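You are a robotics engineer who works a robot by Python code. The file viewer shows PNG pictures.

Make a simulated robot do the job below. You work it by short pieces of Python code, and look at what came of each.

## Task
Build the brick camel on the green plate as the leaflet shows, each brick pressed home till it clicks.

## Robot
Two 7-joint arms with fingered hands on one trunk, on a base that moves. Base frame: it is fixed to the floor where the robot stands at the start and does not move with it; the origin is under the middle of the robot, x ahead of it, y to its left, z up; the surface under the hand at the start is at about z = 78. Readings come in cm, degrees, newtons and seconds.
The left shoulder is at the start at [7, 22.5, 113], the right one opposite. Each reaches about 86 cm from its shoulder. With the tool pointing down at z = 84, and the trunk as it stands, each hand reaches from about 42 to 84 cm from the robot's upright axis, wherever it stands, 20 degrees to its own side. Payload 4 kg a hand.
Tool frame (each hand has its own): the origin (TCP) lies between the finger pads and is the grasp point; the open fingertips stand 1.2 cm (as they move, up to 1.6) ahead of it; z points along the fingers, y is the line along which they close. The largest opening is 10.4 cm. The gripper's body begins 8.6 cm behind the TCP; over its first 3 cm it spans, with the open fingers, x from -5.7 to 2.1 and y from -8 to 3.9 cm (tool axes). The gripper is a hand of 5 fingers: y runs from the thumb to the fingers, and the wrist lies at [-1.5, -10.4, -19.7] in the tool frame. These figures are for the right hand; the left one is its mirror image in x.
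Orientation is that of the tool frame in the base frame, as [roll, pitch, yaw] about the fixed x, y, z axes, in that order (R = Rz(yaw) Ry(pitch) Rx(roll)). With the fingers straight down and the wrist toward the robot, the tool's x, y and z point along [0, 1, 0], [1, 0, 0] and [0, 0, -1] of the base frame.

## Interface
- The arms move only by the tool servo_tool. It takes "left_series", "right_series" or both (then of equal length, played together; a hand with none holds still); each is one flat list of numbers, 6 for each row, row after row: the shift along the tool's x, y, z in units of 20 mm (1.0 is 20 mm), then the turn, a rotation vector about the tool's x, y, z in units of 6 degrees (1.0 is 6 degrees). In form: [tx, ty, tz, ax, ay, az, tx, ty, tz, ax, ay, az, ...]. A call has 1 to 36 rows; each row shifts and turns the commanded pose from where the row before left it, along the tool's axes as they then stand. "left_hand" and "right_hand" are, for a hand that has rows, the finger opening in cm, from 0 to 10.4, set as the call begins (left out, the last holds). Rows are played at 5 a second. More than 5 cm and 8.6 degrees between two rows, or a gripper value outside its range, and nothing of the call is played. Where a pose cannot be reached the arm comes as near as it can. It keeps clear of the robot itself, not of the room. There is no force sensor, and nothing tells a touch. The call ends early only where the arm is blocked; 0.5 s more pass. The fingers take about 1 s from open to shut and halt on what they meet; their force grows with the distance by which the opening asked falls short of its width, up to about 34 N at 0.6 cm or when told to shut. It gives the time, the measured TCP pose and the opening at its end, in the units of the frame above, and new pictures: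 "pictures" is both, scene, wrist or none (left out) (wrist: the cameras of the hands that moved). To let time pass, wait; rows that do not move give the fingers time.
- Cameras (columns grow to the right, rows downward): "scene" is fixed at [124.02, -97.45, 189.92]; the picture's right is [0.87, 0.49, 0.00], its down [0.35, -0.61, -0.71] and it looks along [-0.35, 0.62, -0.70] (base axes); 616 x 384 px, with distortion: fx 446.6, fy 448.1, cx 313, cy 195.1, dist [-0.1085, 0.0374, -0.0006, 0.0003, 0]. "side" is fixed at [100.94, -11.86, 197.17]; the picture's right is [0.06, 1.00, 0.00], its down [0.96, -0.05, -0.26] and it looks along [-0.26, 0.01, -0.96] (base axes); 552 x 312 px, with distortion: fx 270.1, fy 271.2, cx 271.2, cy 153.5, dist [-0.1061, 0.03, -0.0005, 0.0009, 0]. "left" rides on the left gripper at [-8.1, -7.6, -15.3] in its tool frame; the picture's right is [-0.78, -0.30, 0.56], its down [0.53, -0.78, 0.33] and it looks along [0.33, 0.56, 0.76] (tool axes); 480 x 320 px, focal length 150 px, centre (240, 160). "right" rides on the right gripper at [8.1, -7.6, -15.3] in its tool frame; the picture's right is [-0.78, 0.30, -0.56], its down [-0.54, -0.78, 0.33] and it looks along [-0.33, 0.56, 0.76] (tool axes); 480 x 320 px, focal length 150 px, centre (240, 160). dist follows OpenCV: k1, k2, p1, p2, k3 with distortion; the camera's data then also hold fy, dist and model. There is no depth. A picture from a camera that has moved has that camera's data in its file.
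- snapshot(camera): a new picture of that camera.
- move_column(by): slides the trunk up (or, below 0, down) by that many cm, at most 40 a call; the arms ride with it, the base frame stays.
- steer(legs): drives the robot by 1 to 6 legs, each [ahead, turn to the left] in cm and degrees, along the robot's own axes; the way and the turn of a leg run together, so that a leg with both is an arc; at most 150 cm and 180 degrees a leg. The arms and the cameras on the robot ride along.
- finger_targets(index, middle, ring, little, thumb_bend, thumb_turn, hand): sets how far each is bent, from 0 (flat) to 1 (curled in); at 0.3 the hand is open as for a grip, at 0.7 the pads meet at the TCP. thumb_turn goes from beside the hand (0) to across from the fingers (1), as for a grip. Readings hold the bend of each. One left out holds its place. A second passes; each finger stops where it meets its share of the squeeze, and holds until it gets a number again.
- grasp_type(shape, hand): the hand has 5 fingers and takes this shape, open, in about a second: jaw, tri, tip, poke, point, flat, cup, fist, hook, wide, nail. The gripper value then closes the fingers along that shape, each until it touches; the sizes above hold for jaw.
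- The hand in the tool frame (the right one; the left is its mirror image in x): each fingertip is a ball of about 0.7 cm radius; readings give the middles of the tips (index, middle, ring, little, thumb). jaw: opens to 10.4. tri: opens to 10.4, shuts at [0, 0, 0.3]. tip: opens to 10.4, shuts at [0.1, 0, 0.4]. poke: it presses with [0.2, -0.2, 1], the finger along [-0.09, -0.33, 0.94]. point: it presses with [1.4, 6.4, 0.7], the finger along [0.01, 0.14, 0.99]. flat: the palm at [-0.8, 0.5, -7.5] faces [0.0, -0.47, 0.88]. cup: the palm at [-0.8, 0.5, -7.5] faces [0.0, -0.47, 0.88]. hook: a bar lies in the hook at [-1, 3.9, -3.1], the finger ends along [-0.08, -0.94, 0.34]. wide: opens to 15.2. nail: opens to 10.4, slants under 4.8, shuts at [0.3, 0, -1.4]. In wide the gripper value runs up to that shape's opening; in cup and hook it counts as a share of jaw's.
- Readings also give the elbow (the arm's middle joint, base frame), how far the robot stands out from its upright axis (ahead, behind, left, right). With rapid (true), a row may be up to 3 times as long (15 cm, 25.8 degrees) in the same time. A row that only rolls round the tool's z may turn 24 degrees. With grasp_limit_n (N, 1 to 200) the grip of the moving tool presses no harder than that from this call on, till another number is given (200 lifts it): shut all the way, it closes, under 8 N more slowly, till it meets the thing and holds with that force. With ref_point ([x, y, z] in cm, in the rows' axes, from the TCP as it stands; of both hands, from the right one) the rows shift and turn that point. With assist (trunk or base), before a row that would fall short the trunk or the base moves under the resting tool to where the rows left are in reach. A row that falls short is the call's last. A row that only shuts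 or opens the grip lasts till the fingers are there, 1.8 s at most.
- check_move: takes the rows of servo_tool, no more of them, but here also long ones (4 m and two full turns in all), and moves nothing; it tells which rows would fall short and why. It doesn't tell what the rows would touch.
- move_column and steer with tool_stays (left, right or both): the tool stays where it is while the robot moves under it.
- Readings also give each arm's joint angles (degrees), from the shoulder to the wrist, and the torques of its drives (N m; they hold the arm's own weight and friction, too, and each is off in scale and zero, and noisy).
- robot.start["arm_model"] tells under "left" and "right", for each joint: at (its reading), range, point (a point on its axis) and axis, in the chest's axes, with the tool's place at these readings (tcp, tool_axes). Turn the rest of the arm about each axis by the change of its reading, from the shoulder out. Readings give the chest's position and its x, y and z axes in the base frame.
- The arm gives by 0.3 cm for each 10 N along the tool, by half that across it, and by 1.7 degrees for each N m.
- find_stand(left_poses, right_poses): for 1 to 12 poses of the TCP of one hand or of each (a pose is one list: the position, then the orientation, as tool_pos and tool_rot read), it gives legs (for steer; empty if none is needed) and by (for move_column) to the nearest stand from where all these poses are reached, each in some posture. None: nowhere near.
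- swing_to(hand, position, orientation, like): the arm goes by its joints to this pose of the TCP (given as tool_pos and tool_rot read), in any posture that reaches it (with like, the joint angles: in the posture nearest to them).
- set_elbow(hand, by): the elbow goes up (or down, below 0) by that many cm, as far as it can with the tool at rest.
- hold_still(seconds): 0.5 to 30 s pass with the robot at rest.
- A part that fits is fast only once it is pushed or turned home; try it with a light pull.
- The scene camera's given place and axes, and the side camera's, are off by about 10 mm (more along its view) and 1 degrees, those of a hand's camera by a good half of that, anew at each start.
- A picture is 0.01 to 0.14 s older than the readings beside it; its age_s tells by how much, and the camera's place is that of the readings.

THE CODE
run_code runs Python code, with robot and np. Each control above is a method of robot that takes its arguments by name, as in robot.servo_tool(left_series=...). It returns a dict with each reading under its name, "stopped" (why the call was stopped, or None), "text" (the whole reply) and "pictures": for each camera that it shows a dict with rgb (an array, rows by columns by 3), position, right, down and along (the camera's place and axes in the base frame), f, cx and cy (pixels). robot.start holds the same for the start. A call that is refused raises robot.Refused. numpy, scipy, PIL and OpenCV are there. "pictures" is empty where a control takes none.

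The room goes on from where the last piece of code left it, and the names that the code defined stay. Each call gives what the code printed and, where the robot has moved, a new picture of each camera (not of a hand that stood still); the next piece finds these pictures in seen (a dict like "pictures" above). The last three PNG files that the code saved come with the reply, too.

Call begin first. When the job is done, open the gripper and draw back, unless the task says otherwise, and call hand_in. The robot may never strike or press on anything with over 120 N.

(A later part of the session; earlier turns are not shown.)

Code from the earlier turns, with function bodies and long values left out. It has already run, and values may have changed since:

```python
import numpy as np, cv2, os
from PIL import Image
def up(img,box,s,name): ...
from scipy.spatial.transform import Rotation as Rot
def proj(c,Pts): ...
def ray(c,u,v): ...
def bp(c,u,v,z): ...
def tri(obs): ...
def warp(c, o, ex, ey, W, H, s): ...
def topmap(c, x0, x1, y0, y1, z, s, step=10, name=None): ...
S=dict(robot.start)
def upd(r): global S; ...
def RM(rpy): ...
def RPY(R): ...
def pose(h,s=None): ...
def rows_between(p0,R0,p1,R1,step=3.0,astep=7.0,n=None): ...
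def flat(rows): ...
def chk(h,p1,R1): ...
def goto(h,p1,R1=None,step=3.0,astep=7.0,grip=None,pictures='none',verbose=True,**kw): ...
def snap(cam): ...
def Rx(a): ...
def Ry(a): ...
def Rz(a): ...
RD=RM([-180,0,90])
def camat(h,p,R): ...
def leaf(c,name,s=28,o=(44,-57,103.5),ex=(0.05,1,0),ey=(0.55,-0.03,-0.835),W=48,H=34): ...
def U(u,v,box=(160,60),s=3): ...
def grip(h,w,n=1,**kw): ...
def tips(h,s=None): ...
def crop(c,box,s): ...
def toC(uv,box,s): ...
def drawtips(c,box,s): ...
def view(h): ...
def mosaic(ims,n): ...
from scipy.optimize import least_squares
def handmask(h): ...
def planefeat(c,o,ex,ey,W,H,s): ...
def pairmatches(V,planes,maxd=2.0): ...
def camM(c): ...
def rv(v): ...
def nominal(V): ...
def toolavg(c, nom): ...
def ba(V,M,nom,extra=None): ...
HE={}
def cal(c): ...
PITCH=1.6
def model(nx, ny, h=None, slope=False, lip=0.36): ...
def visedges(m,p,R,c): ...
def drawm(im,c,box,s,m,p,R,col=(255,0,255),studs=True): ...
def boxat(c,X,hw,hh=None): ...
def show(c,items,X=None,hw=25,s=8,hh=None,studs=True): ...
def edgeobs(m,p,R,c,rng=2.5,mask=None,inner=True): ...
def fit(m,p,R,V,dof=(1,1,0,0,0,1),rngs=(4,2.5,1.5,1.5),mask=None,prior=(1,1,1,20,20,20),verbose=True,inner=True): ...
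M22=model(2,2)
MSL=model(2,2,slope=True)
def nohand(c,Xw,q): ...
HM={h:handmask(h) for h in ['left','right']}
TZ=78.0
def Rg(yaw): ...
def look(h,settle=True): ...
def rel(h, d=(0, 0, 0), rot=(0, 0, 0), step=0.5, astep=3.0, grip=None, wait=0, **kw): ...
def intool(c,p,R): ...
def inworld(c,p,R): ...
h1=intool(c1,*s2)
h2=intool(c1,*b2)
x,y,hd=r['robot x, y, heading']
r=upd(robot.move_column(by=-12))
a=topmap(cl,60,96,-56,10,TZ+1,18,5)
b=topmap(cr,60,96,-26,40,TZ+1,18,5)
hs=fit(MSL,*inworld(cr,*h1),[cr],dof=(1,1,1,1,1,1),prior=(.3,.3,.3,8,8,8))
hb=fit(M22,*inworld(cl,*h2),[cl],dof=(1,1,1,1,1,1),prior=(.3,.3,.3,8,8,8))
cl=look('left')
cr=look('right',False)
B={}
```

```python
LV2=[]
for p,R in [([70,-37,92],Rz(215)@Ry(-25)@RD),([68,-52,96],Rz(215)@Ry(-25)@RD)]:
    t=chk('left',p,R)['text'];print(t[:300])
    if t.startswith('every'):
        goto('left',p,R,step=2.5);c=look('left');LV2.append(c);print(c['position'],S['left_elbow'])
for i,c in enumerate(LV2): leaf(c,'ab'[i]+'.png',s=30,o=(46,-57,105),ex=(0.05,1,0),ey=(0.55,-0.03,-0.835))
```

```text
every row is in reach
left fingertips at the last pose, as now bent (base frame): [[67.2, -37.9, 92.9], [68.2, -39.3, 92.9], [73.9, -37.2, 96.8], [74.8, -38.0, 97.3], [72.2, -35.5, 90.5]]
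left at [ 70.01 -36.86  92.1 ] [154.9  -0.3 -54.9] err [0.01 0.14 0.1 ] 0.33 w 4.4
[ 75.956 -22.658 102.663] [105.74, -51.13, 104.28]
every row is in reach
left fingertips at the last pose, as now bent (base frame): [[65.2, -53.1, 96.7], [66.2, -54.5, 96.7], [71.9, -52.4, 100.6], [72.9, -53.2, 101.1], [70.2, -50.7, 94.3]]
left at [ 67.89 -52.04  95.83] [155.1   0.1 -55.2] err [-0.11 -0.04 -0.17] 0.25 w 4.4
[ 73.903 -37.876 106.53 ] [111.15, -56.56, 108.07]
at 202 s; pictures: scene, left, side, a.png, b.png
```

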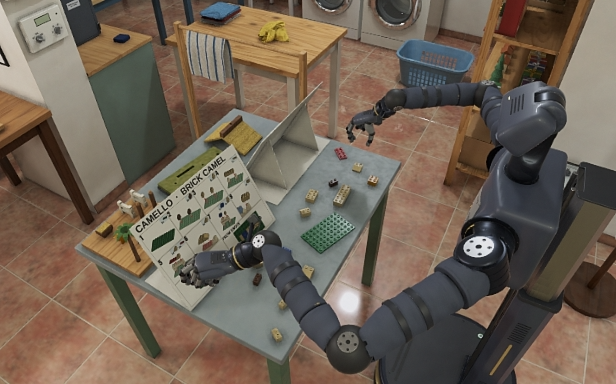

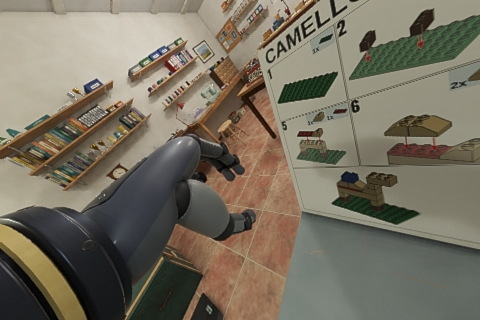

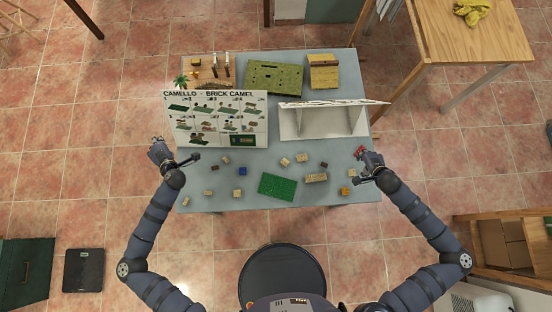

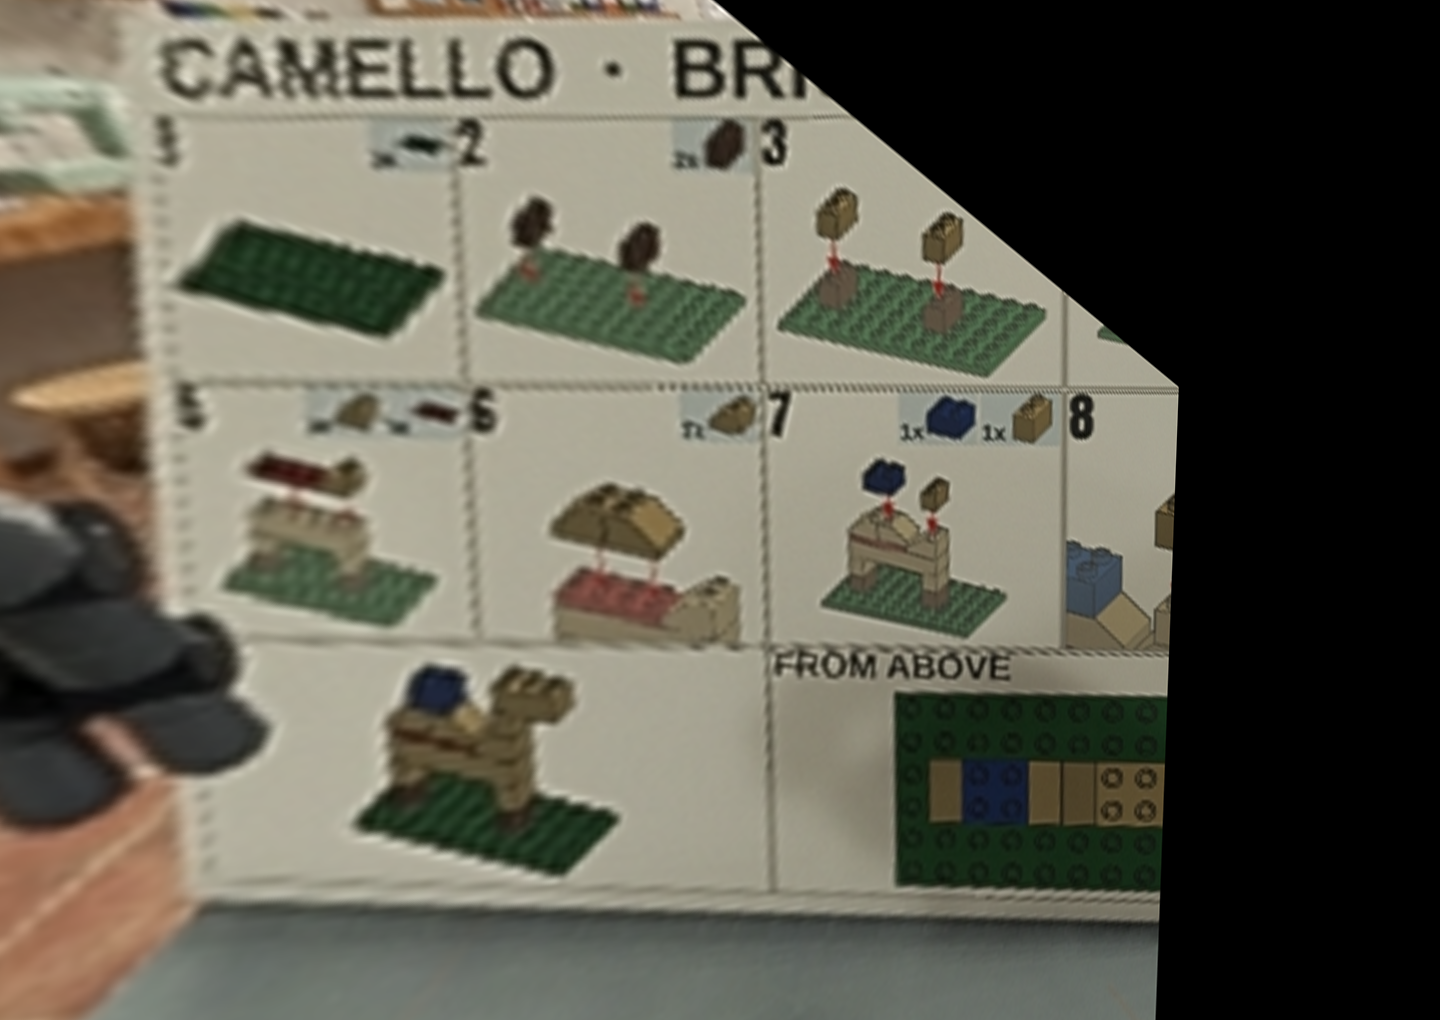

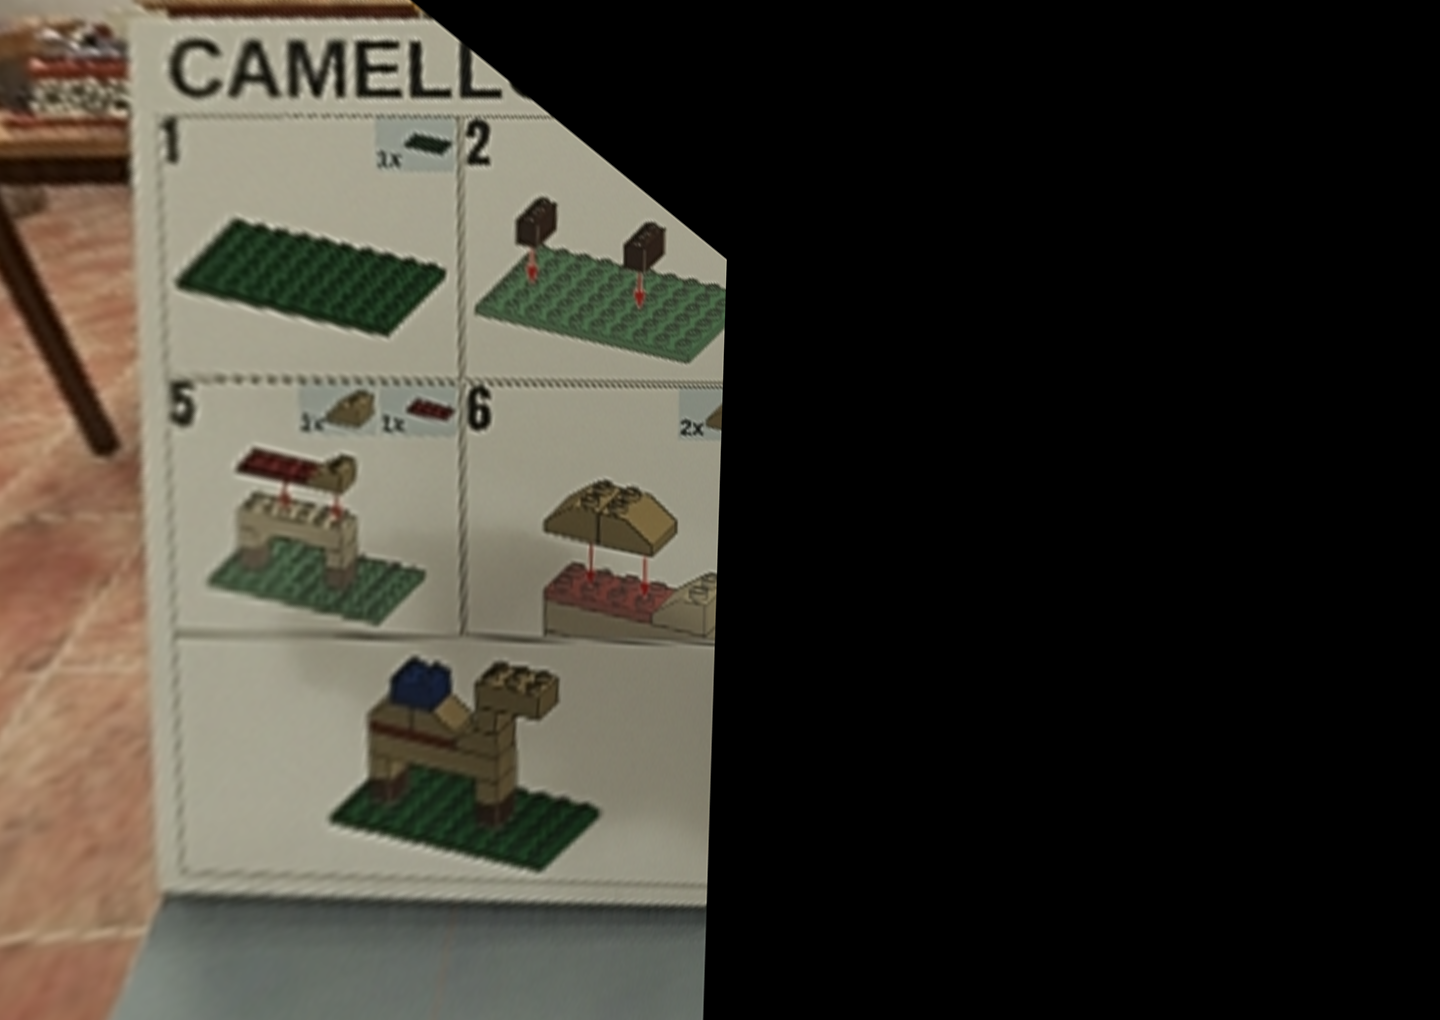

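```python
def safe_goto(h,p,R,**k):
    t=chk(h,p,R)['text']
    if not t.startswith('every'):
        print('NOT REACHED',h,t[:330].replace('\n',' '));return False
    goto(h,p,R,**k);return True
PV={'left':[],'right':[]}
goto('left',[78,-36,96],Rg(185),step=3)
for p,R in [([78,3,90],Rg(162)),([80,-2,88],Rg(200)),([84,-10,88],Rg(250)),([84,-4,92],Rz(230)@Ry(20)@RD),([76,2,89],Rz(190)@Ry(-20)@RD),([78,8,92],Rz(190)@Rx(-20)@RD)]:
    if safe_goto('right',p,R,verbose=False): PV['right'].append(look('right'));print(S['right_elbow'],S['right_joint angles'])
goto('right',[78,22,96],Rg(190))
for p,R in [([78,-18,90],Rg(190)),([80,-12,88],Rg(160)),([84,-8,88],Rg(115)),([84,-12,92],Rz(140)@Ry(20)@RD),([76,-18,89],Rz(170)@Ry(-20)@RD),([78,-24,92],Rz(170)@Rx(20)@RD)]:
    if safe_goto('left',p,R,verbose=False): PV['left'].append(look('left'));print(S['left_elbow'],S['left_joint angles'])
MPL=model(10,6,h=0.64)
def offhand(c,Xw,q): return HM[c['hand']][int(q[1]),int(q[0])]>0
pl=fit(MPL,[83.1,-8.0,TZ],Rz(71.6),PV['left']+PV['right'],dof=(1,1,1,0,0,1),mask=offhand)
Image.fromarray(mosaic([show(c,[(MPL,*pl)],hw=110,hh=80,s=3) for c in PV['left'][:2]+PV['right'][:2]],2)).save('a.png')
```

```text
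left at [ 78.11 -35.95  95.92] [179.9   0.1 -85.2] err [ 0.11  0.05 -0.08] 0.24 w 4.4
[100.12, 29.72, 107.94] [75.7, 30.9, -81.6, 103.0, 41.1, -92.8, 87.6]
[101.22, 31.77, 107.78] [74.9, 34.7, -83.8, 105.9, 47.4, -68.4, 56.6]
[99.46, 28.59, 108.25] [76.2, 28.3, -85.1, 96.9, 78.6, -52.9, -1.3]
[98.11, 27.67, 113.58] [86.9, 26.1, -88.0, 94.0, 81.6, -74.9, 19.0]
[103.73, 35.08, 106.54] [71.2, 41.8, -87.0, 112.2, 18.6, -64.0, 76.7]
[101.44, 32.98, 112.22] [84.4, 37.2, -89.9, 107.6, 43.3, -86.1, 57.1]
right at [78.12 21.94 95.92] [179.9   0.  -79.8] err [ 0.12 -0.06 -0.08] 0.22 w 4.43
[101.74, -45.3, 105.3] [69.8, 30.4, -74.2, 103.3, 37.9, -90.2, 75.6]
[101.48, -45.49, 105.11] [69.3, 30.5, -77.1, 104.1, 44.3, -72.5, 52.9]
[101.49, -45.26, 105.9] [71.1, 30.5, -78.1, 99.0, 74.0, -57.5, 0.6]
[99.0, -43.06, 111.16] [81.8, 25.7, -80.9, 94.9, 75.2, -81.1, 27.4]
[105.82, -50.11, 104.6] [64.6, 40.7, -80.0, 110.8, 17.6, -63.6, 70.7]
[102.49, -48.5, 109.89] [79.3, 37.0, -83.4, 107.0, 40.9, -87.3, 52.0]
fit [82.993 -8.172 77.77 ] [ 0.   0.  71.2] n 3016 med 0.35 sd [0.002 0.003 0.007 0.022]
at 233 s; pictures: scene, right, left, side, a.png
```

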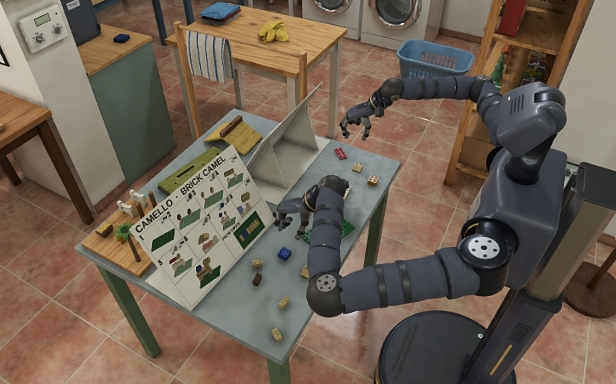

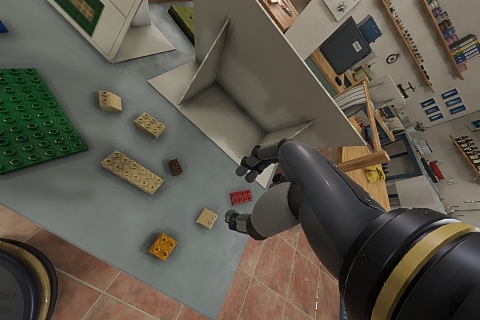

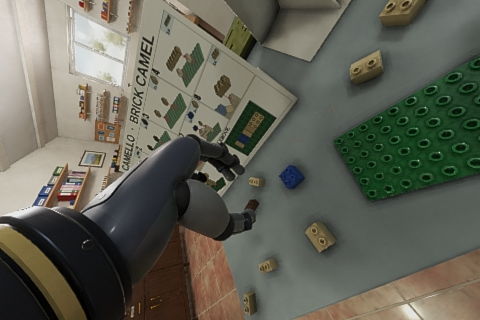

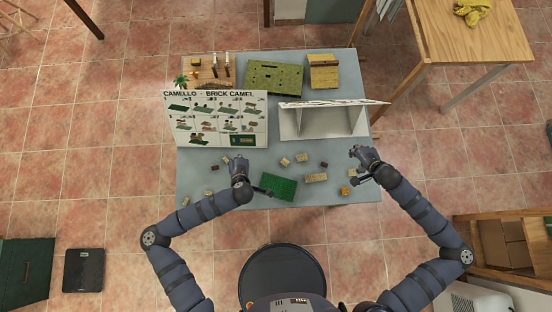

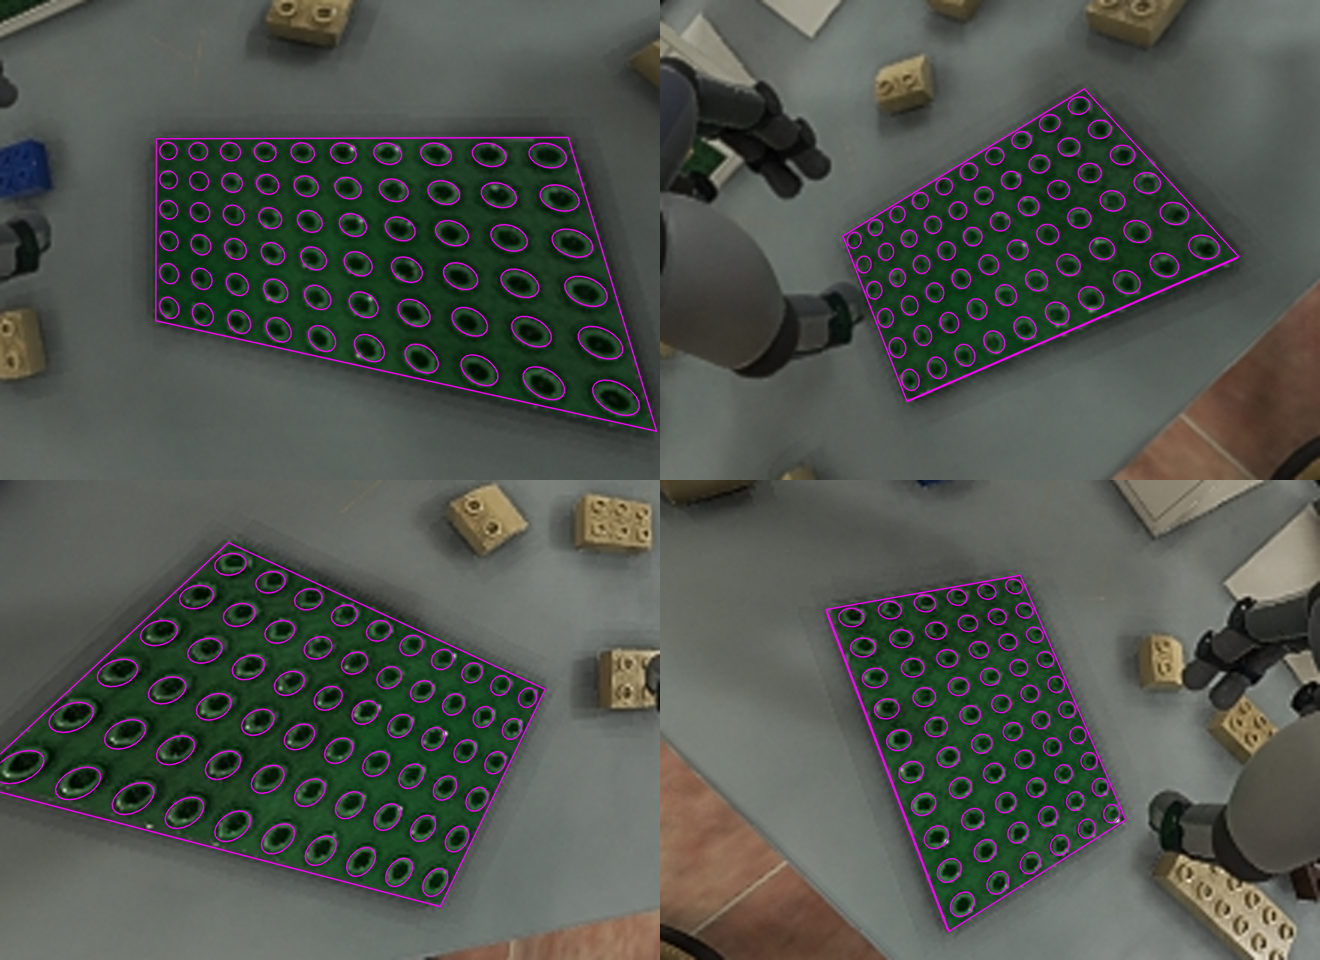

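```python
def unit(az,el=0): return np.array([np.cos(np.radians(az))*np.cos(np.radians(el)),np.sin(np.radians(az))*np.cos(np.radians(el)),np.sin(np.radians(el))])
def obs_pose(T,dist,az,el,roll=0,px=(385,150)):
    # camera at T+dist*unit(az,el); target seen at pixel px; tool y roughly up
    t,Rc=HE['left'];d=Rc@np.array([(px[0]-240)/149.8,(px[1]-160)/149.8,1]);d/=np.linalg.norm(d)
    w=-unit(az,el)
    def fr(a,u):
        u=u-a*(u@a);u/=np.linalg.norm(u);return np.stack([a,u,np.cross(a,u)],1)
    R=rv(w*roll)@fr(w,np.array([0,0,1.]))@fr(d,np.array([0,1.,0])).T
    C=np.array(T)-dist*w
    return C-R@t,R
def describe(h,p,R):
    sx=-1 if h=='left' else 1
    print('tcp',p.round(1),'cam',(p+R@HE[h][0]).round(1),'wrist',(p+R@[-1.5*sx,-10.4,-19.7]).round(1),'z',R[:,2].round(2),'y',R[:,1].round(2))
PL=(pl[0].copy(),pl[1].copy());PT=78.41
def site(col,z=0,row=2.5): 
    q=PL[0]+PL[1]@[(col-4.5)*PITCH,(row-2.5)*PITCH,0];q[2]=PT+z;return q
for roll in [0,20,40]:
  for az,el in [(325,20),(341,20)]:
    p,R=obs_pose(site(3.5,1),17,az,el,roll);describe('left',p,R);print('  ',chk('left',p,R)['text'][:200].split('\n')[0])
```

```text
tcp [ 77.  -21.6  85. ] cam [ 95.6 -18.8  85.2] wrist [ 97.7 -29.7  86.8] z [-0.84  0.18 -0.52] y [-0.45  0.31  0.84]
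   every row is in reach
tcp [ 80.5 -22.6  85. ] cam [ 97.6 -14.9  85.2] wrist [102.7 -24.7  86.8] z [-0.85 -0.06 -0.52] y [-0.52  0.18  0.84]
   every row is in reach
tcp [ 77.2 -18.8  88.9] cam [ 95.6 -18.8  85.2] wrist [ 97.  -29.1  89.3] z [-0.9   0.16 -0.4 ] y [-0.24  0.58  0.78]
   every row is in reach
tcp [ 79.9 -20.   88.9] cam [ 97.6 -14.9  85.2] wrist [101.8 -24.4  89.3] z [-0.91 -0.1  -0.4 ] y [-0.39  0.49  0.78]
   every row is in reach
tcp [ 78.4 -15.3  91.8] cam [ 95.6 -18.8  85.2] wrist [ 96.8 -27.9  91.7] z [-0.95  0.18 -0.27] y [-0.03  0.78  0.62]
   every row is in reach
tcp [ 80.1 -16.2  91.8] cam [ 97.6 -14.9  85.2] wrist [101.3 -23.2  91.7] z [-0.96 -0.09 -0.27] y [-0.24  0.74  0.62]
   every row is in reach
at 233 s; pictures: scene, side
```

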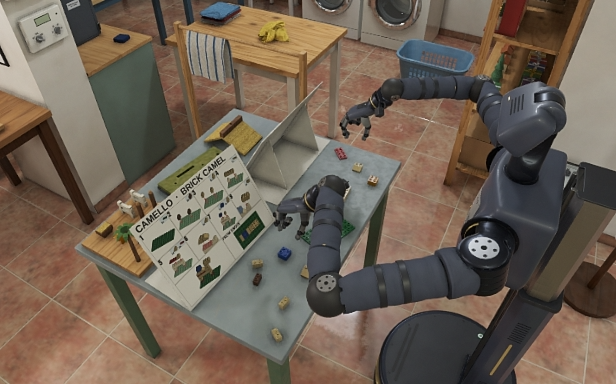

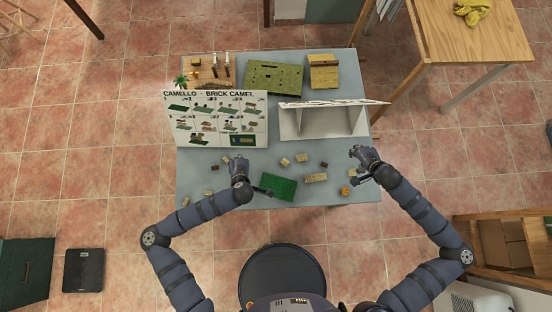

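```python
upd(robot.grasp_type(shape='fist',hand='left'))
p,R=obs_pose(site(3.5,1),17,335,20,10);describe('left',p,R)
safe_goto('left',p+[2,-2,10],R)
safe_goto('left',p,R,step=1.5)
co=look('left');print(S['left_elbow'],co['tips'])
Image.fromarray(show(co,[(MPL,*pl)],hw=130,hh=110,s=5)).save('a.png')
```

```text
tcp [ 78.9 -21.1  87.1] cam [ 97.  -16.4  85.2] wrist [100.5 -26.6  88. ] z [-0.89  0.01 -0.46] y [-0.42  0.38  0.82]
left at [ 80.86 -23.26  97.17] [ 119.   -19.5 -101. ] err [-0.04 -0.14  0.1 ] 0.24 w 0.03
left at [ 78.79 -20.99  86.96] [ 119.1  -19.7 -101.3] err [-0.11  0.13 -0.11] 0.21 w 0.03
[111.56, -53.03, 99.47] [[ 84.224 -20.895  89.073]
 [ 83.972 -22.382  89.491]
 [ 84.373 -23.855  89.885]
 [ 84.49  -24.968  90.489]
 [ 80.134 -18.663  88.579]]
at 239 s; pictures: scene, left, side, a.png
```

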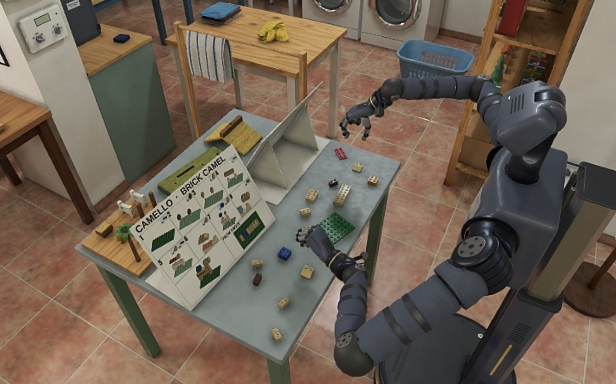

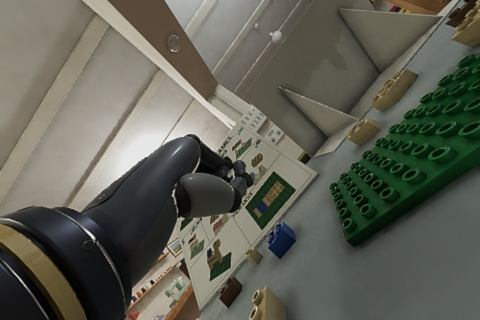

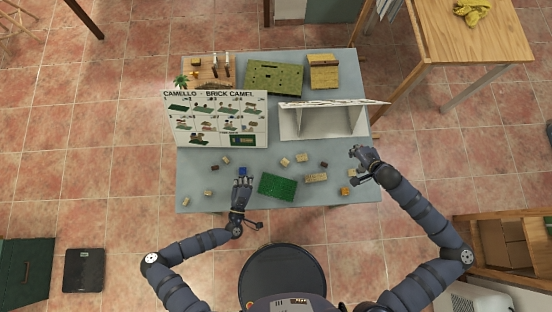

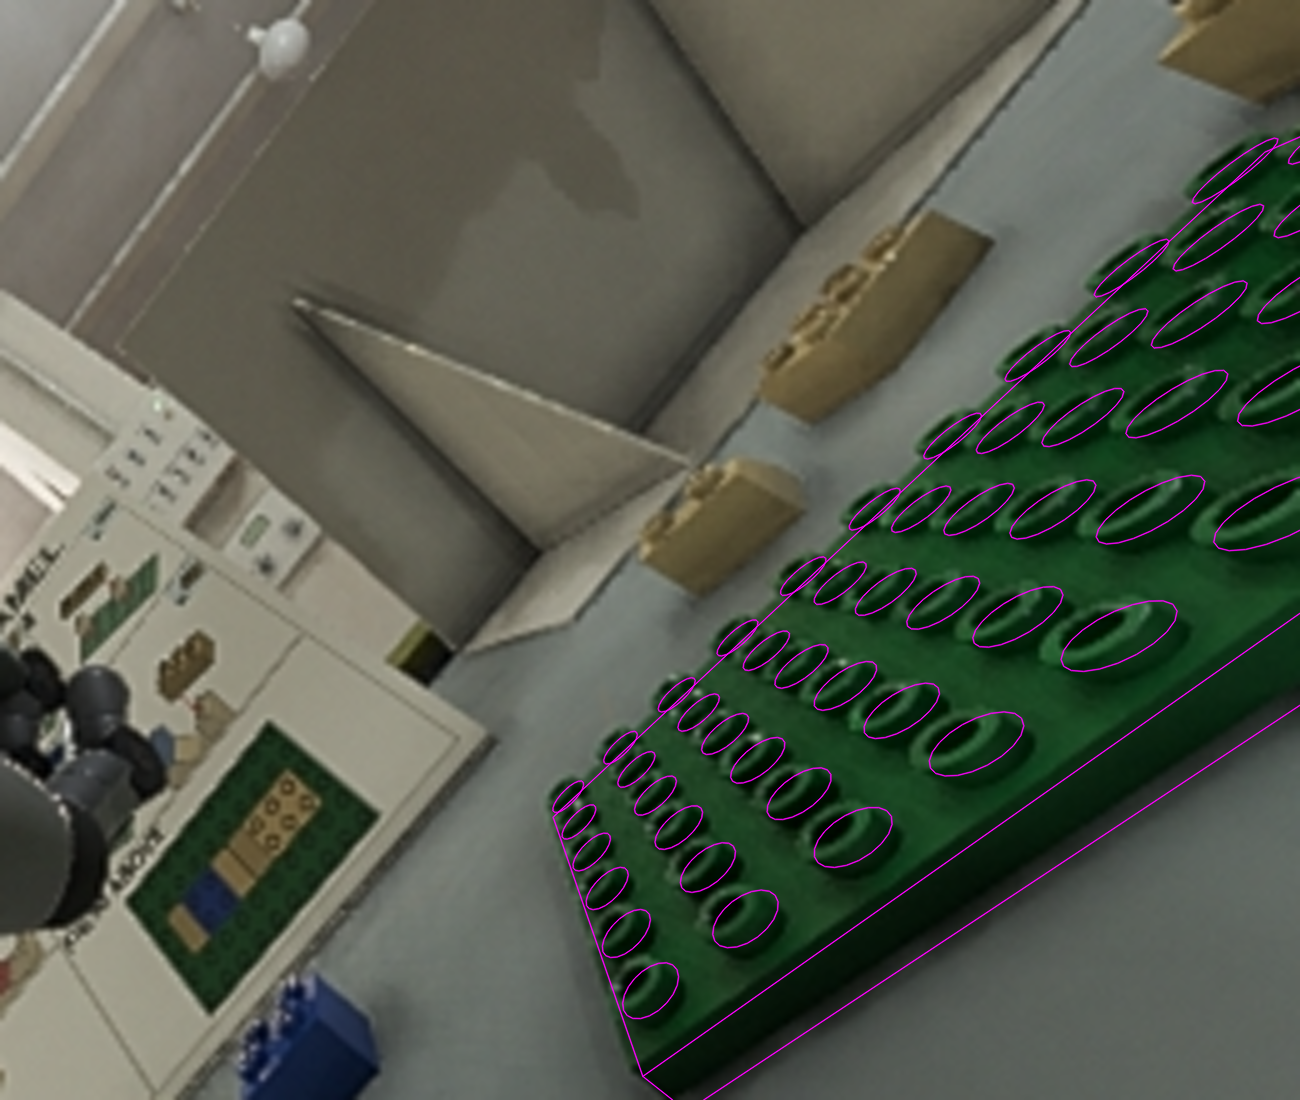

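```python
SS=20
yy,xx=np.mgrid[-12:13,-12:13]/SS;rr=np.hypot(xx,yy)
ring=np.clip(1-np.abs(rr-0.39)/0.1,0,1);disc=np.clip((0.30-rr)/0.08,0,1);KER=(ring/ring.sum()-disc/disc.sum()).astype(np.float32)
def studobs(c,p,R,studs,rng=0.3,mask=None,green=True):
    # studs: centres of the stud tops in the frame (p,R)
    img=c['rgb'].astype(np.float32);g=np.log(img.mean(2)+15);out=[]
    n=int(rng*SS)+13;gy,gx=np.mgrid[-n:n+1,-n:n+1]/SS
    for st in studs:
        Xw=p+R@st;q=proj(c,Xw)[0]
        if not(8<q[0]<471 and 8<q[1]<311): continue
        if mask is not None and not mask(c,Xw,q): continue
        uv=proj(c,Xw+np.c_[gx.ravel(),gy.ravel(),0*gx.ravel()]@R.T).astype(np.float32).reshape(gx.shape+(2,))
        if uv[...,0].min()<0 or uv[...,0].max()>479 or uv[...,1].min()<0 or uv[...,1].max()>319: continue
        if green:
            pc=cv2.remap(img,uv[...,0],uv[...,1],cv2.INTER_LINEAR)[n-10:n+11,n-10:n+11]
            if np.mean(pc[...,1]>1.15*pc[...,0]+3)<0.8: continue
        pa=cv2.remap(g,uv[...,0],uv[...,1],cv2.INTER_CUBIC)
        pa=np.minimum(pa,np.percentile(pa,92)).astype(np.float32)
        sc=cv2.matchTemplate(pa,KER,cv2.TM_CCORR);i,j=np.unravel_index(sc.argmax(),sc.shape)
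        if i in(0,sc.shape[0]-1) or j in(0,sc.shape[1]-1) or sc[i,j]<0.08: continue
        di=0.5*(sc[i-1,j]-sc[i+1,j])/(sc[i-1,j]-2*sc[i,j]+sc[i+1,j]);dj=0.5*(sc[i,j-1]-sc[i,j+1])/(sc[i,j-1]-2*sc[i,j]+sc[i,j+1])
        m0=(sc.shape[0]-1)/2
        out.append((st,proj(c,p+R@(st+[(j+dj-m0)/SS,(i+di-m0)/SS,0]))[0]))
    return out
def rob(r,s): return np.sign(r)*np.sqrt(np.log1p((r/s)**2))
def mkcam(c,C,Mx):
    d=dict(c);d.update(position=C,right=Mx[:,0],down=Mx[:,1],along=Mx[:,2]);return d
PH=0.48;SH=0.34
MPL=model(10,6,h=PH);PL=(np.array([82.99,-8.17,77.97]),Rz(71.2))
VV=PV['left']+PV['right']+[co]
TT=[c['tool'] for c in VV]
x=np.zeros(12+6+6*len(VV));HE0={h:HE[h] for h in HE}
def unpack(x):
    he={h:(HE0[h][0]+x[6*i:6*i+3],HE0[h][1]@rv(x[6*i+3:6*i+6])) for i,h in enumerate(['left','right'])}
    p=PL[0]+x[12:15];R=Rz(x[15])@PL[1];d=x[18:].reshape(-1,6);cs=[]
    for c,T,e in zip(VV,TT,d):
        Rt=T[1]@rv(e[3:]);t,Rc=he[c['hand']];cs.append(mkcam(c,T[0]+e[:3]+Rt@t,Rt@Rc))
    return he,p,R,cs,d
for it in range(3):
    he,p,R,cs,d=unpack(x);m=model(10,6,h=PH+x[16])
    SO=[studobs(c,p,R,m['studs']+[0,0,SH+x[17]],0.35,offhand) for c in cs]
    EO=[edgeobs(m,p,R,c,[3,2,1.5][it],offhand) for c in cs]
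    SO=[tuple(np.array(z) for z in zip(*o)) for o in SO];EO=[tuple(np.array(z) for z in zip(*o)) for o in EO]
    h0=m['h']
    def parts(x):
        he,p,R,cs,d=unpack(x);a=[];b=[]
        for c,so,eo in zip(cs,SO,EO):
            X=so[0].copy();X[:,2]=PH+x[16]+SH+x[17];a.append((proj(c,p+X@R.T)-so[1]).ravel())
            X=eo[0].copy();X[:,2]*=(PH+x[16])/h0;b.append(((proj(c,p+X@R.T)-eo[1])*eo[2]).sum(1)*eo[3])
        return a,b,d
    def res(x):
        a,b,d=parts(x)
        return np.concatenate([rob(np.concatenate(a),0.4),0.4*rob(np.concatenate(b),0.4),(x[:12].reshape(2,6)/[.07,.07,.1,.1,.1,.12]).ravel(),(d/[.04,.04,.04,.06,.06,.06]).ravel()])
    s=least_squares(res,x);x=s.x
a,b,d=parts(x)
print(x[:18]);print(d.round(2));print([len(q)//2 for q in a],[np.median(abs(q)).round(2) for q in a],[np.median(abs(q)).round(2) for q in b])
he,p,R,cs,d=unpack(x);print(p,RPY(R),'PH',PH+x[16],'SH',SH+x[17])
SH_=SH;SH=SH+x[17]
Image.fromarray(show(cs[-1],[(model(10,6,h=PH+x[16]),p,R)],hw=90,hh=100,s=5)).save('a.png');SH=SH_
```

```text
[-0.006  0.068  0.004 -0.015  0.154  0.054  0.023 -0.007 -0.052 -0.167 -0.105 -0.017  0.034  0.001  0.106 -0.44  -0.056  0.158]
[[ 0.06  0.02 -0.    0.03  0.   -0.01]
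 [-0.03 -0.03  0.01  0.01  0.01 -0.  ]
 [-0.01  0.01 -0.03  0.01  0.    0.02]
 [ 0.03  0.06 -0.03 -0.   -0.03  0.02]
 [-0.03  0.01 -0.    0.   -0.   -0.03]
 [-0.02 -0.03  0.06 -0.01 -0.02  0.  ]
 [ 0.03  0.    0.07  0.03  0.02 -0.03]
 [-0.03 -0.05 -0.02 -0.01  0.   -0.01]
 [-0.03  0.01 -0.03 -0.   -0.01  0.02]
 [-0.02  0.03 -0.04  0.02 -0.02  0.  ]
 [ 0.03 -0.04  0.02  0.02  0.01  0.06]
 [ 0.01 -0.02 -0.    0.    0.   -0.02]
 [ 0.    0.01 -0.01  0.02  0.    0.01]]
[60, 51, 29, 40, 49, 36, 59, 59, 28, 47, 54, 42, 31] [np.float64(0.06), np.float64(0.1), np.float64(0.1), np.float64(0.13), np.float64(0.06), np.float64(0.07), np.float64(0.08), np.float64(0.07), np.float64(0.09), np.float64(0.15), np.float64(0.06), np.float64(0.06), np.float64(0.06)] [np.float64(0.09), np.float64(0.09), np.float64(0.19), np.float64(0.13), np.float64(0.12), np.float64(0.09), np.float64(0.08), np.float64(0.12), np.float64(0.23), np.float64(0.16), np.float64(0.08), np.float64(0.07), np.float64(0.62)]
[83.024 -8.169 78.076] [ 0.    0.   70.76] PH 0.42400145336862377 SH 0.49786141277380824
at 239 s; pictures: a.png
```

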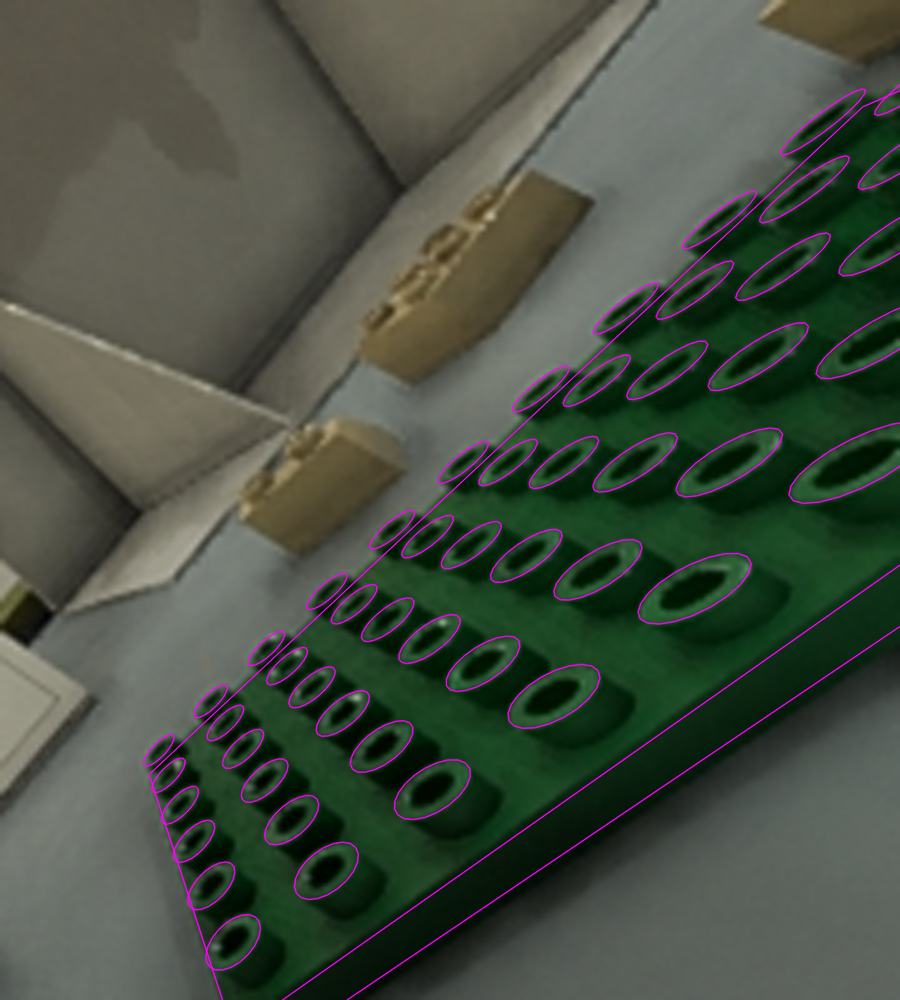

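```python
HE.update(he);PLp,PLR=p.copy(),R.copy();cobs=cs[-1]
# near side face of the plate, flattened: rows are z from 79.4 down
o=PLp+PLR@[-6,-4.78,0];o[2]=79.4
im=warp(cobs,o,PLR[:,0],[0,0,-1],4,2,100).astype(float)
prof=im.mean(1);g=np.linalg.norm(prof[4:]-prof[:-4],axis=1)
from scipy.signal import find_peaks
print([(round(79.4-(i+2)/100,2),round(g[i],1)) for i in find_peaks(g,height=2)[0]])
TZ=78.05;SH=0.45;PH=0.5
M12=model(1,2);M26=model(6,2);M23=model(3,2);M24=model(4,2,h=0.96);M22=model(2,2);MSL=model(2,2,slope=True)
init={'brown1':(M12,74.3,13.4,150),'brown2':(M12,73.3,-35.8,10),'tan1':(M12,70,-31,120),'tan2':(M12,84.2,-39,175),'tan3':(M12,87.8,-48.6,60),
'body':(M26,80.1,9,94),'head':(M23,70.6,3.7,94),'slopeA':(MSL,72.3,-4.2,127),'slopeB':(MSL,85,-26.1,270),'slopeC':(MSL,78.7,25.5,270),'blue':(M22,75.2,-23.2,178),'red':(M24,69.6,30.8,135),'orange':(M22,86.8,21.3,0)}
AV=[cal(c) if False else c for c in cs[:-1]]+[cl,cr]
ims=[]
for k,(m,x_,y_,a_) in init.items():
    print(k,end=' ')
    try:
        B[k]=(m,)+fit(m,[x_,y_,TZ],Rz(a_),AV,mask=offhand)
        vis=[c for c in AV if (lambda q:20<q[0]<460 and 20<q[1]<300 and offhand(c,0,q))(proj(c,B[k][1])[0])]
        c=min(vis,key=lambda c:(B[k][1]-c['position'])@c['along']);im=show(c,[B[k]],hw=50,s=3);cv2.putText(im,k,(4,16),0,0.6,(255,255,0),1);ims.append(im)
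    except Exception as e: print('fail',e)
Image.fromarray(mosaic(ims,5)).save('a.png')
```

```text
[(np.float64(79.29), np.float64(12.9)), (np.float64(79.19), np.float64(14.8)), (np.float64(79.02), np.float64(2.3)), (np.float64(78.97), np.float64(2.0)), (np.float64(78.79), np.float64(8.2)), (np.float64(78.66), np.float64(4.9)), (np.float64(78.57), np.float64(25.0)), (np.float64(78.5), np.float64(2.8)), (np.float64(78.05), np.float64(3.5)), (np.float64(77.96), np.float64(17.6)), (np.float64(77.84), np.float64(7.6)), (np.float64(77.75), np.float64(6.9)), (np.float64(77.65), np.float64(14.7))]
brown1 fit [74.42  13.295 78.05 ] [  0.    0.  151.1] n 236 med 0.16 sd [0.008 0.011 0.581]
brown2 fit [ 73.051 -35.357  78.05 ] [0.  0.  6.1] n 170 med 0.24 sd [0.011 0.018 0.578]
tan1 fit [ 69.939 -30.279  78.05 ] [  0.    0.  129.9] n 118 med 0.17 sd [0.015 0.015 0.368]
tan2 fit [ 84.174 -38.481  78.05 ] [  0.    0.  173.2] n 203 med 0.27 sd [0.008 0.017 0.441]
tan3 fit [ 87.516 -48.085  78.05 ] [ 0.   0.  61.3] n 100 med 0.18 sd [0.017 0.025 0.975]
body fit [80.065  8.965 78.05 ] [ 0.   0.  94.6] n 988 med 0.19 sd [0.003 0.005 0.053]
head fit [70.751  3.599 78.05 ] [ 0.   0.  97.5] n 772 med 0.22 sd [0.005 0.005 0.167]
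slopeA fit [72.121 -4.116 78.05 ] [  0.    0.  139.5] n 645 med 0.31 sd [0.005 0.006 0.248]
slopeB fit [ 84.943 -26.006  78.05 ] [  0.    0.  -90.4] n 440 med 0.44 sd [0.007 0.008 0.373]
slopeC fit [78.709 25.816 78.05 ] [  0.    0.  -89.8] n 230 med 0.28 sd [0.011 0.012 0.536]
blue fit [ 75.297 -23.06   78.05 ] [  0.   0. 178.] n 344 med 0.25 sd [0.007 0.007 0.343]
red fit [69.225 30.631 78.05 ] [  0.    0.  135.7] n 98 med 0.39 sd [0.025 0.025 0.706]
orange fit [86.791 21.238 78.05 ] [0.  0.  1.6] n 294 med 0.25 sd [0.006 0.008 0.304]
at 239 s; pictures: a.png
```

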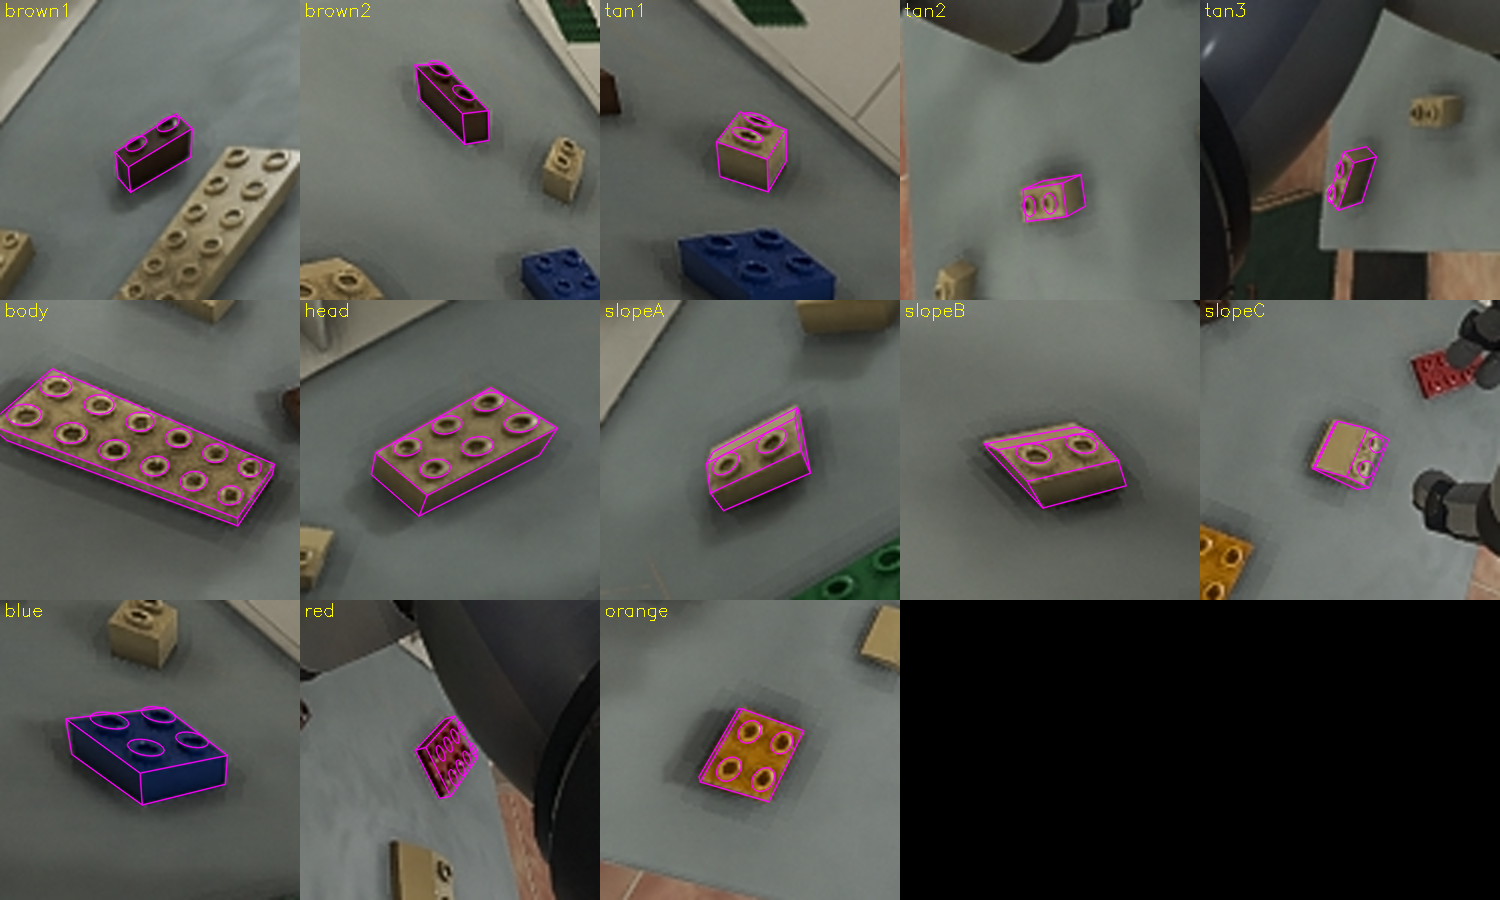

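```python
TZ=77.98;SH=0.44;PH=0.6;PT=78.56
P0=np.array([PLp[0],PLp[1],PT]);R0P=PLR.copy();PYAW=RPY(R0P)[2]
MPL=model(10,6,h=PH)
STUDS=MPL['studs']*[1,1,0]+[0,0,SH]
PLATE=[P0.copy(),R0P.copy()]   # where the plate now is in the world
def reg(c,update=True,verbose=True):
    """camera (and tool) of a picture in the plate's own frame: x tail->head, y away from the robot, z=0 at its top"""
    h=c['hand'];T=c['tool'];t,Rc=HE[h];x=np.zeros(9)
    def un(x):
        Rt=T[1]@rv(x[3:6]);pt=T[0]+x[:3];pp=PLATE[0]+[x[6],x[7],0];Rp=Rz(x[8])@PLATE[1]
        Rt2=Rp.T@Rt;pt2=Rp.T@(pt-pp)
        d=mkcam(c,pt2+Rt2@t,Rt2@Rc);d['tool']=(pt2,Rt2);d['tips']=pt2+np.array(c['S'][h+'_fingertips'])@Rt2.T
        return d,pp,Rp
    for rng in (0.5,0.25):
        so=studobs(un(x)[0],np.zeros(3),np.eye(3),STUDS,rng,None)
        if len(so)<4: print('few studs',h,len(so));return un(x)[0]
        X,q=(np.array(z) for z in zip(*so))
        f=lambda x:np.r_[rob((proj(un(x)[0],X)-q).ravel(),1.0 if rng>0.3 else 0.25),x/[.04,.04,.04,.06,.06,.06,.2,.2,1.]]
        x=least_squares(f,x).x
    d,pp,Rp=un(x)
    if verbose: print(' reg',h,'n',len(X),'med',np.median(abs(proj(d,X)-q)).round(2),'plate moved',(pp-P0)[:2].round(2),round(RPY(Rp)[2]-PYAW,2))
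    if update and len(X)>=10: PLATE[0],PLATE[1]=pp,Rp
    d['plate']=(pp,Rp);return d
def siteP(col,z,row=2.5): return np.array([(col-4.5)*PITCH,(row-2.5)*PITCH,z])
def toW(p,R=None):
    return PLATE[0]+PLATE[1]@p if R is None else (PLATE[0]+PLATE[1]@p,PLATE[1]@R)
def fingerballs(c):
    pt,Rt=c['tool'];T=c['tips'];out=[]
    for i,sg,r0 in ((0,1,0.7),(1,1,0.7),(4,-1,0.8)):
        for k,(dy,dz,rr_) in enumerate([(0,0,r0),(0.45,-0.7,r0+0.05),(0.8,-1.4,r0+0.1),(1.0,-2.2,r0+0.15),(1.1,-3,r0+0.2)]):
            out.append((T[i]+Rt@[0,sg*dy,dz],rr_+0.05))
    out.append((pt+Rt@[0,-2.6,-5.2],2.0))
    return out
def mkmask(balls,boxes=()):
    Cn=np.array([b[0] for b in balls]) if balls else np.zeros((0,3));Rr=np.array([b[1] for b in balls])
    def mask(c,Xw,q):
        cp=c['position'];L=np.linalg.norm(Xw-cp);dv=(Xw-cp)/L
        if len(Cn):
            w=Cn-cp;al=w@dv
            if np.any((np.linalg.norm(w-al[:,None]*dv,axis=1)<Rr)&(al<L+0.1)): return False
        for m,p,R in boxes:
            o=R.T@(cp-p);d=R.T@dv;lo=m['V'].min(0)-0.03;hi=m['V'].max(0)+[0.03,0.03,0.03]
            t1=(lo-o)/d;t2=(hi-o)/d;tn=np.minimum(t1,t2).max();tf=np.maximum(t1,t2).min()
            if tn<tf and tn<L-0.25: return False
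        return True
    return mask
HELD={}
def hover(name,yaw,h='right',z=7,w=None,dx=0):
    m,p,R=B[name]
    goto(h,[p[0],p[1],max(pose(h)[0][2],TZ+z+5)],Rg(yaw),grip=w,verbose=False)
    goto(h,[p[0],p[1],TZ+z],Rg(yaw),step=2,verbose=False)
    c=look(h);B[name]=(m,)+fit(m,[p[0],p[1],TZ],R,[c],mask=mkmask(fingerballs(c)))
    return c
def nearyaw(name,yaw,period=180,off=0):
    a=RPY(B[name][2])[2]+off;return a+period*np.round((yaw-a)/period)
def pick(name,yaw,hgt,h='right',dx=0,dy=0,force=20,lift=5,w=None,tipz=0.38,hw=35):
    m,p,R=B[name];Rt=Rg(yaw);g=p+Rt@[dx,dy,0];g[2]=TZ+hgt+tipz
    goto(h,g+[0,0,2.5],Rt,step=1.5,grip=w,verbose=False)
    goto(h,g+[0,0,0.6],Rt,step=0.7,verbose=False)
    c=look(h);p,R=fit(m,p,R,[c],mask=mkmask(fingerballs(c)),rngs=(2.5,1.5,1.5))
    g=p+Rt@[dx,dy,0];g[2]=TZ+hgt+tipz
    rel(h,g-c['tool'][0],np.degrees(Rot.from_matrix(Rt@c['tool'][1].T).as_rotvec()),step=0.4)
    c0=look(h);p,R=fit(m,p,R,[c0],mask=mkmask(fingerballs(c0)),rngs=(2.5,1.5,1.5))
    r=grip(h,0,7,grasp_limit_n=force)
    rel(h,[0,0,lift],step=0.8)
    c2=look(h);print('held',S[h+'_gripper_width'],np.array(S[h+'_fingertips'])[[0,1,4]].tolist())
    h0=intool(c0,p,R)
    q=fit(m,*inworld(c2,*h0),[c2],dof=(1,1,1,1,1,1),prior=(.25,.25,.08,4,4,6),mask=mkmask(fingerballs(c2)))
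    HELD[h]=(name,m)+intool(c2,*q);print('in hand',HELD[h][2],'before',h0[0])
    Image.fromarray(np.hstack([show(c0,[(m,p,R)],hw=hw,s=280//hw),show(c2,[(m,*q)],hw=hw,s=280//hw),show(c2,[],X=q[0]+[0,0,1],hw=hw,s=280//hw)])).save('a.png')
    return c2
c=hover('brown1',151,w=2.9)
Image.fromarray(show(c,[B['brown1']],hw=50,s=6)).save('a.png');print(S['right_elbow'],S['right_fingertips'])
```

```text
fit [74.41  13.369 77.98 ] [  0.    0.  151.2] n 35 med 0.15 sd [0.018 0.026 1.238]
[102.8, 34.4, 108.61] [[0.88, 2.05, 0.42], [-0.94, 2.07, 0.36], [-2.53, -0.74, -5.49], [-3.63, -0.81, -6.1], [0.0, -2.1, 0.31]]
at 243 s; pictures: scene, right, side, a.png
```

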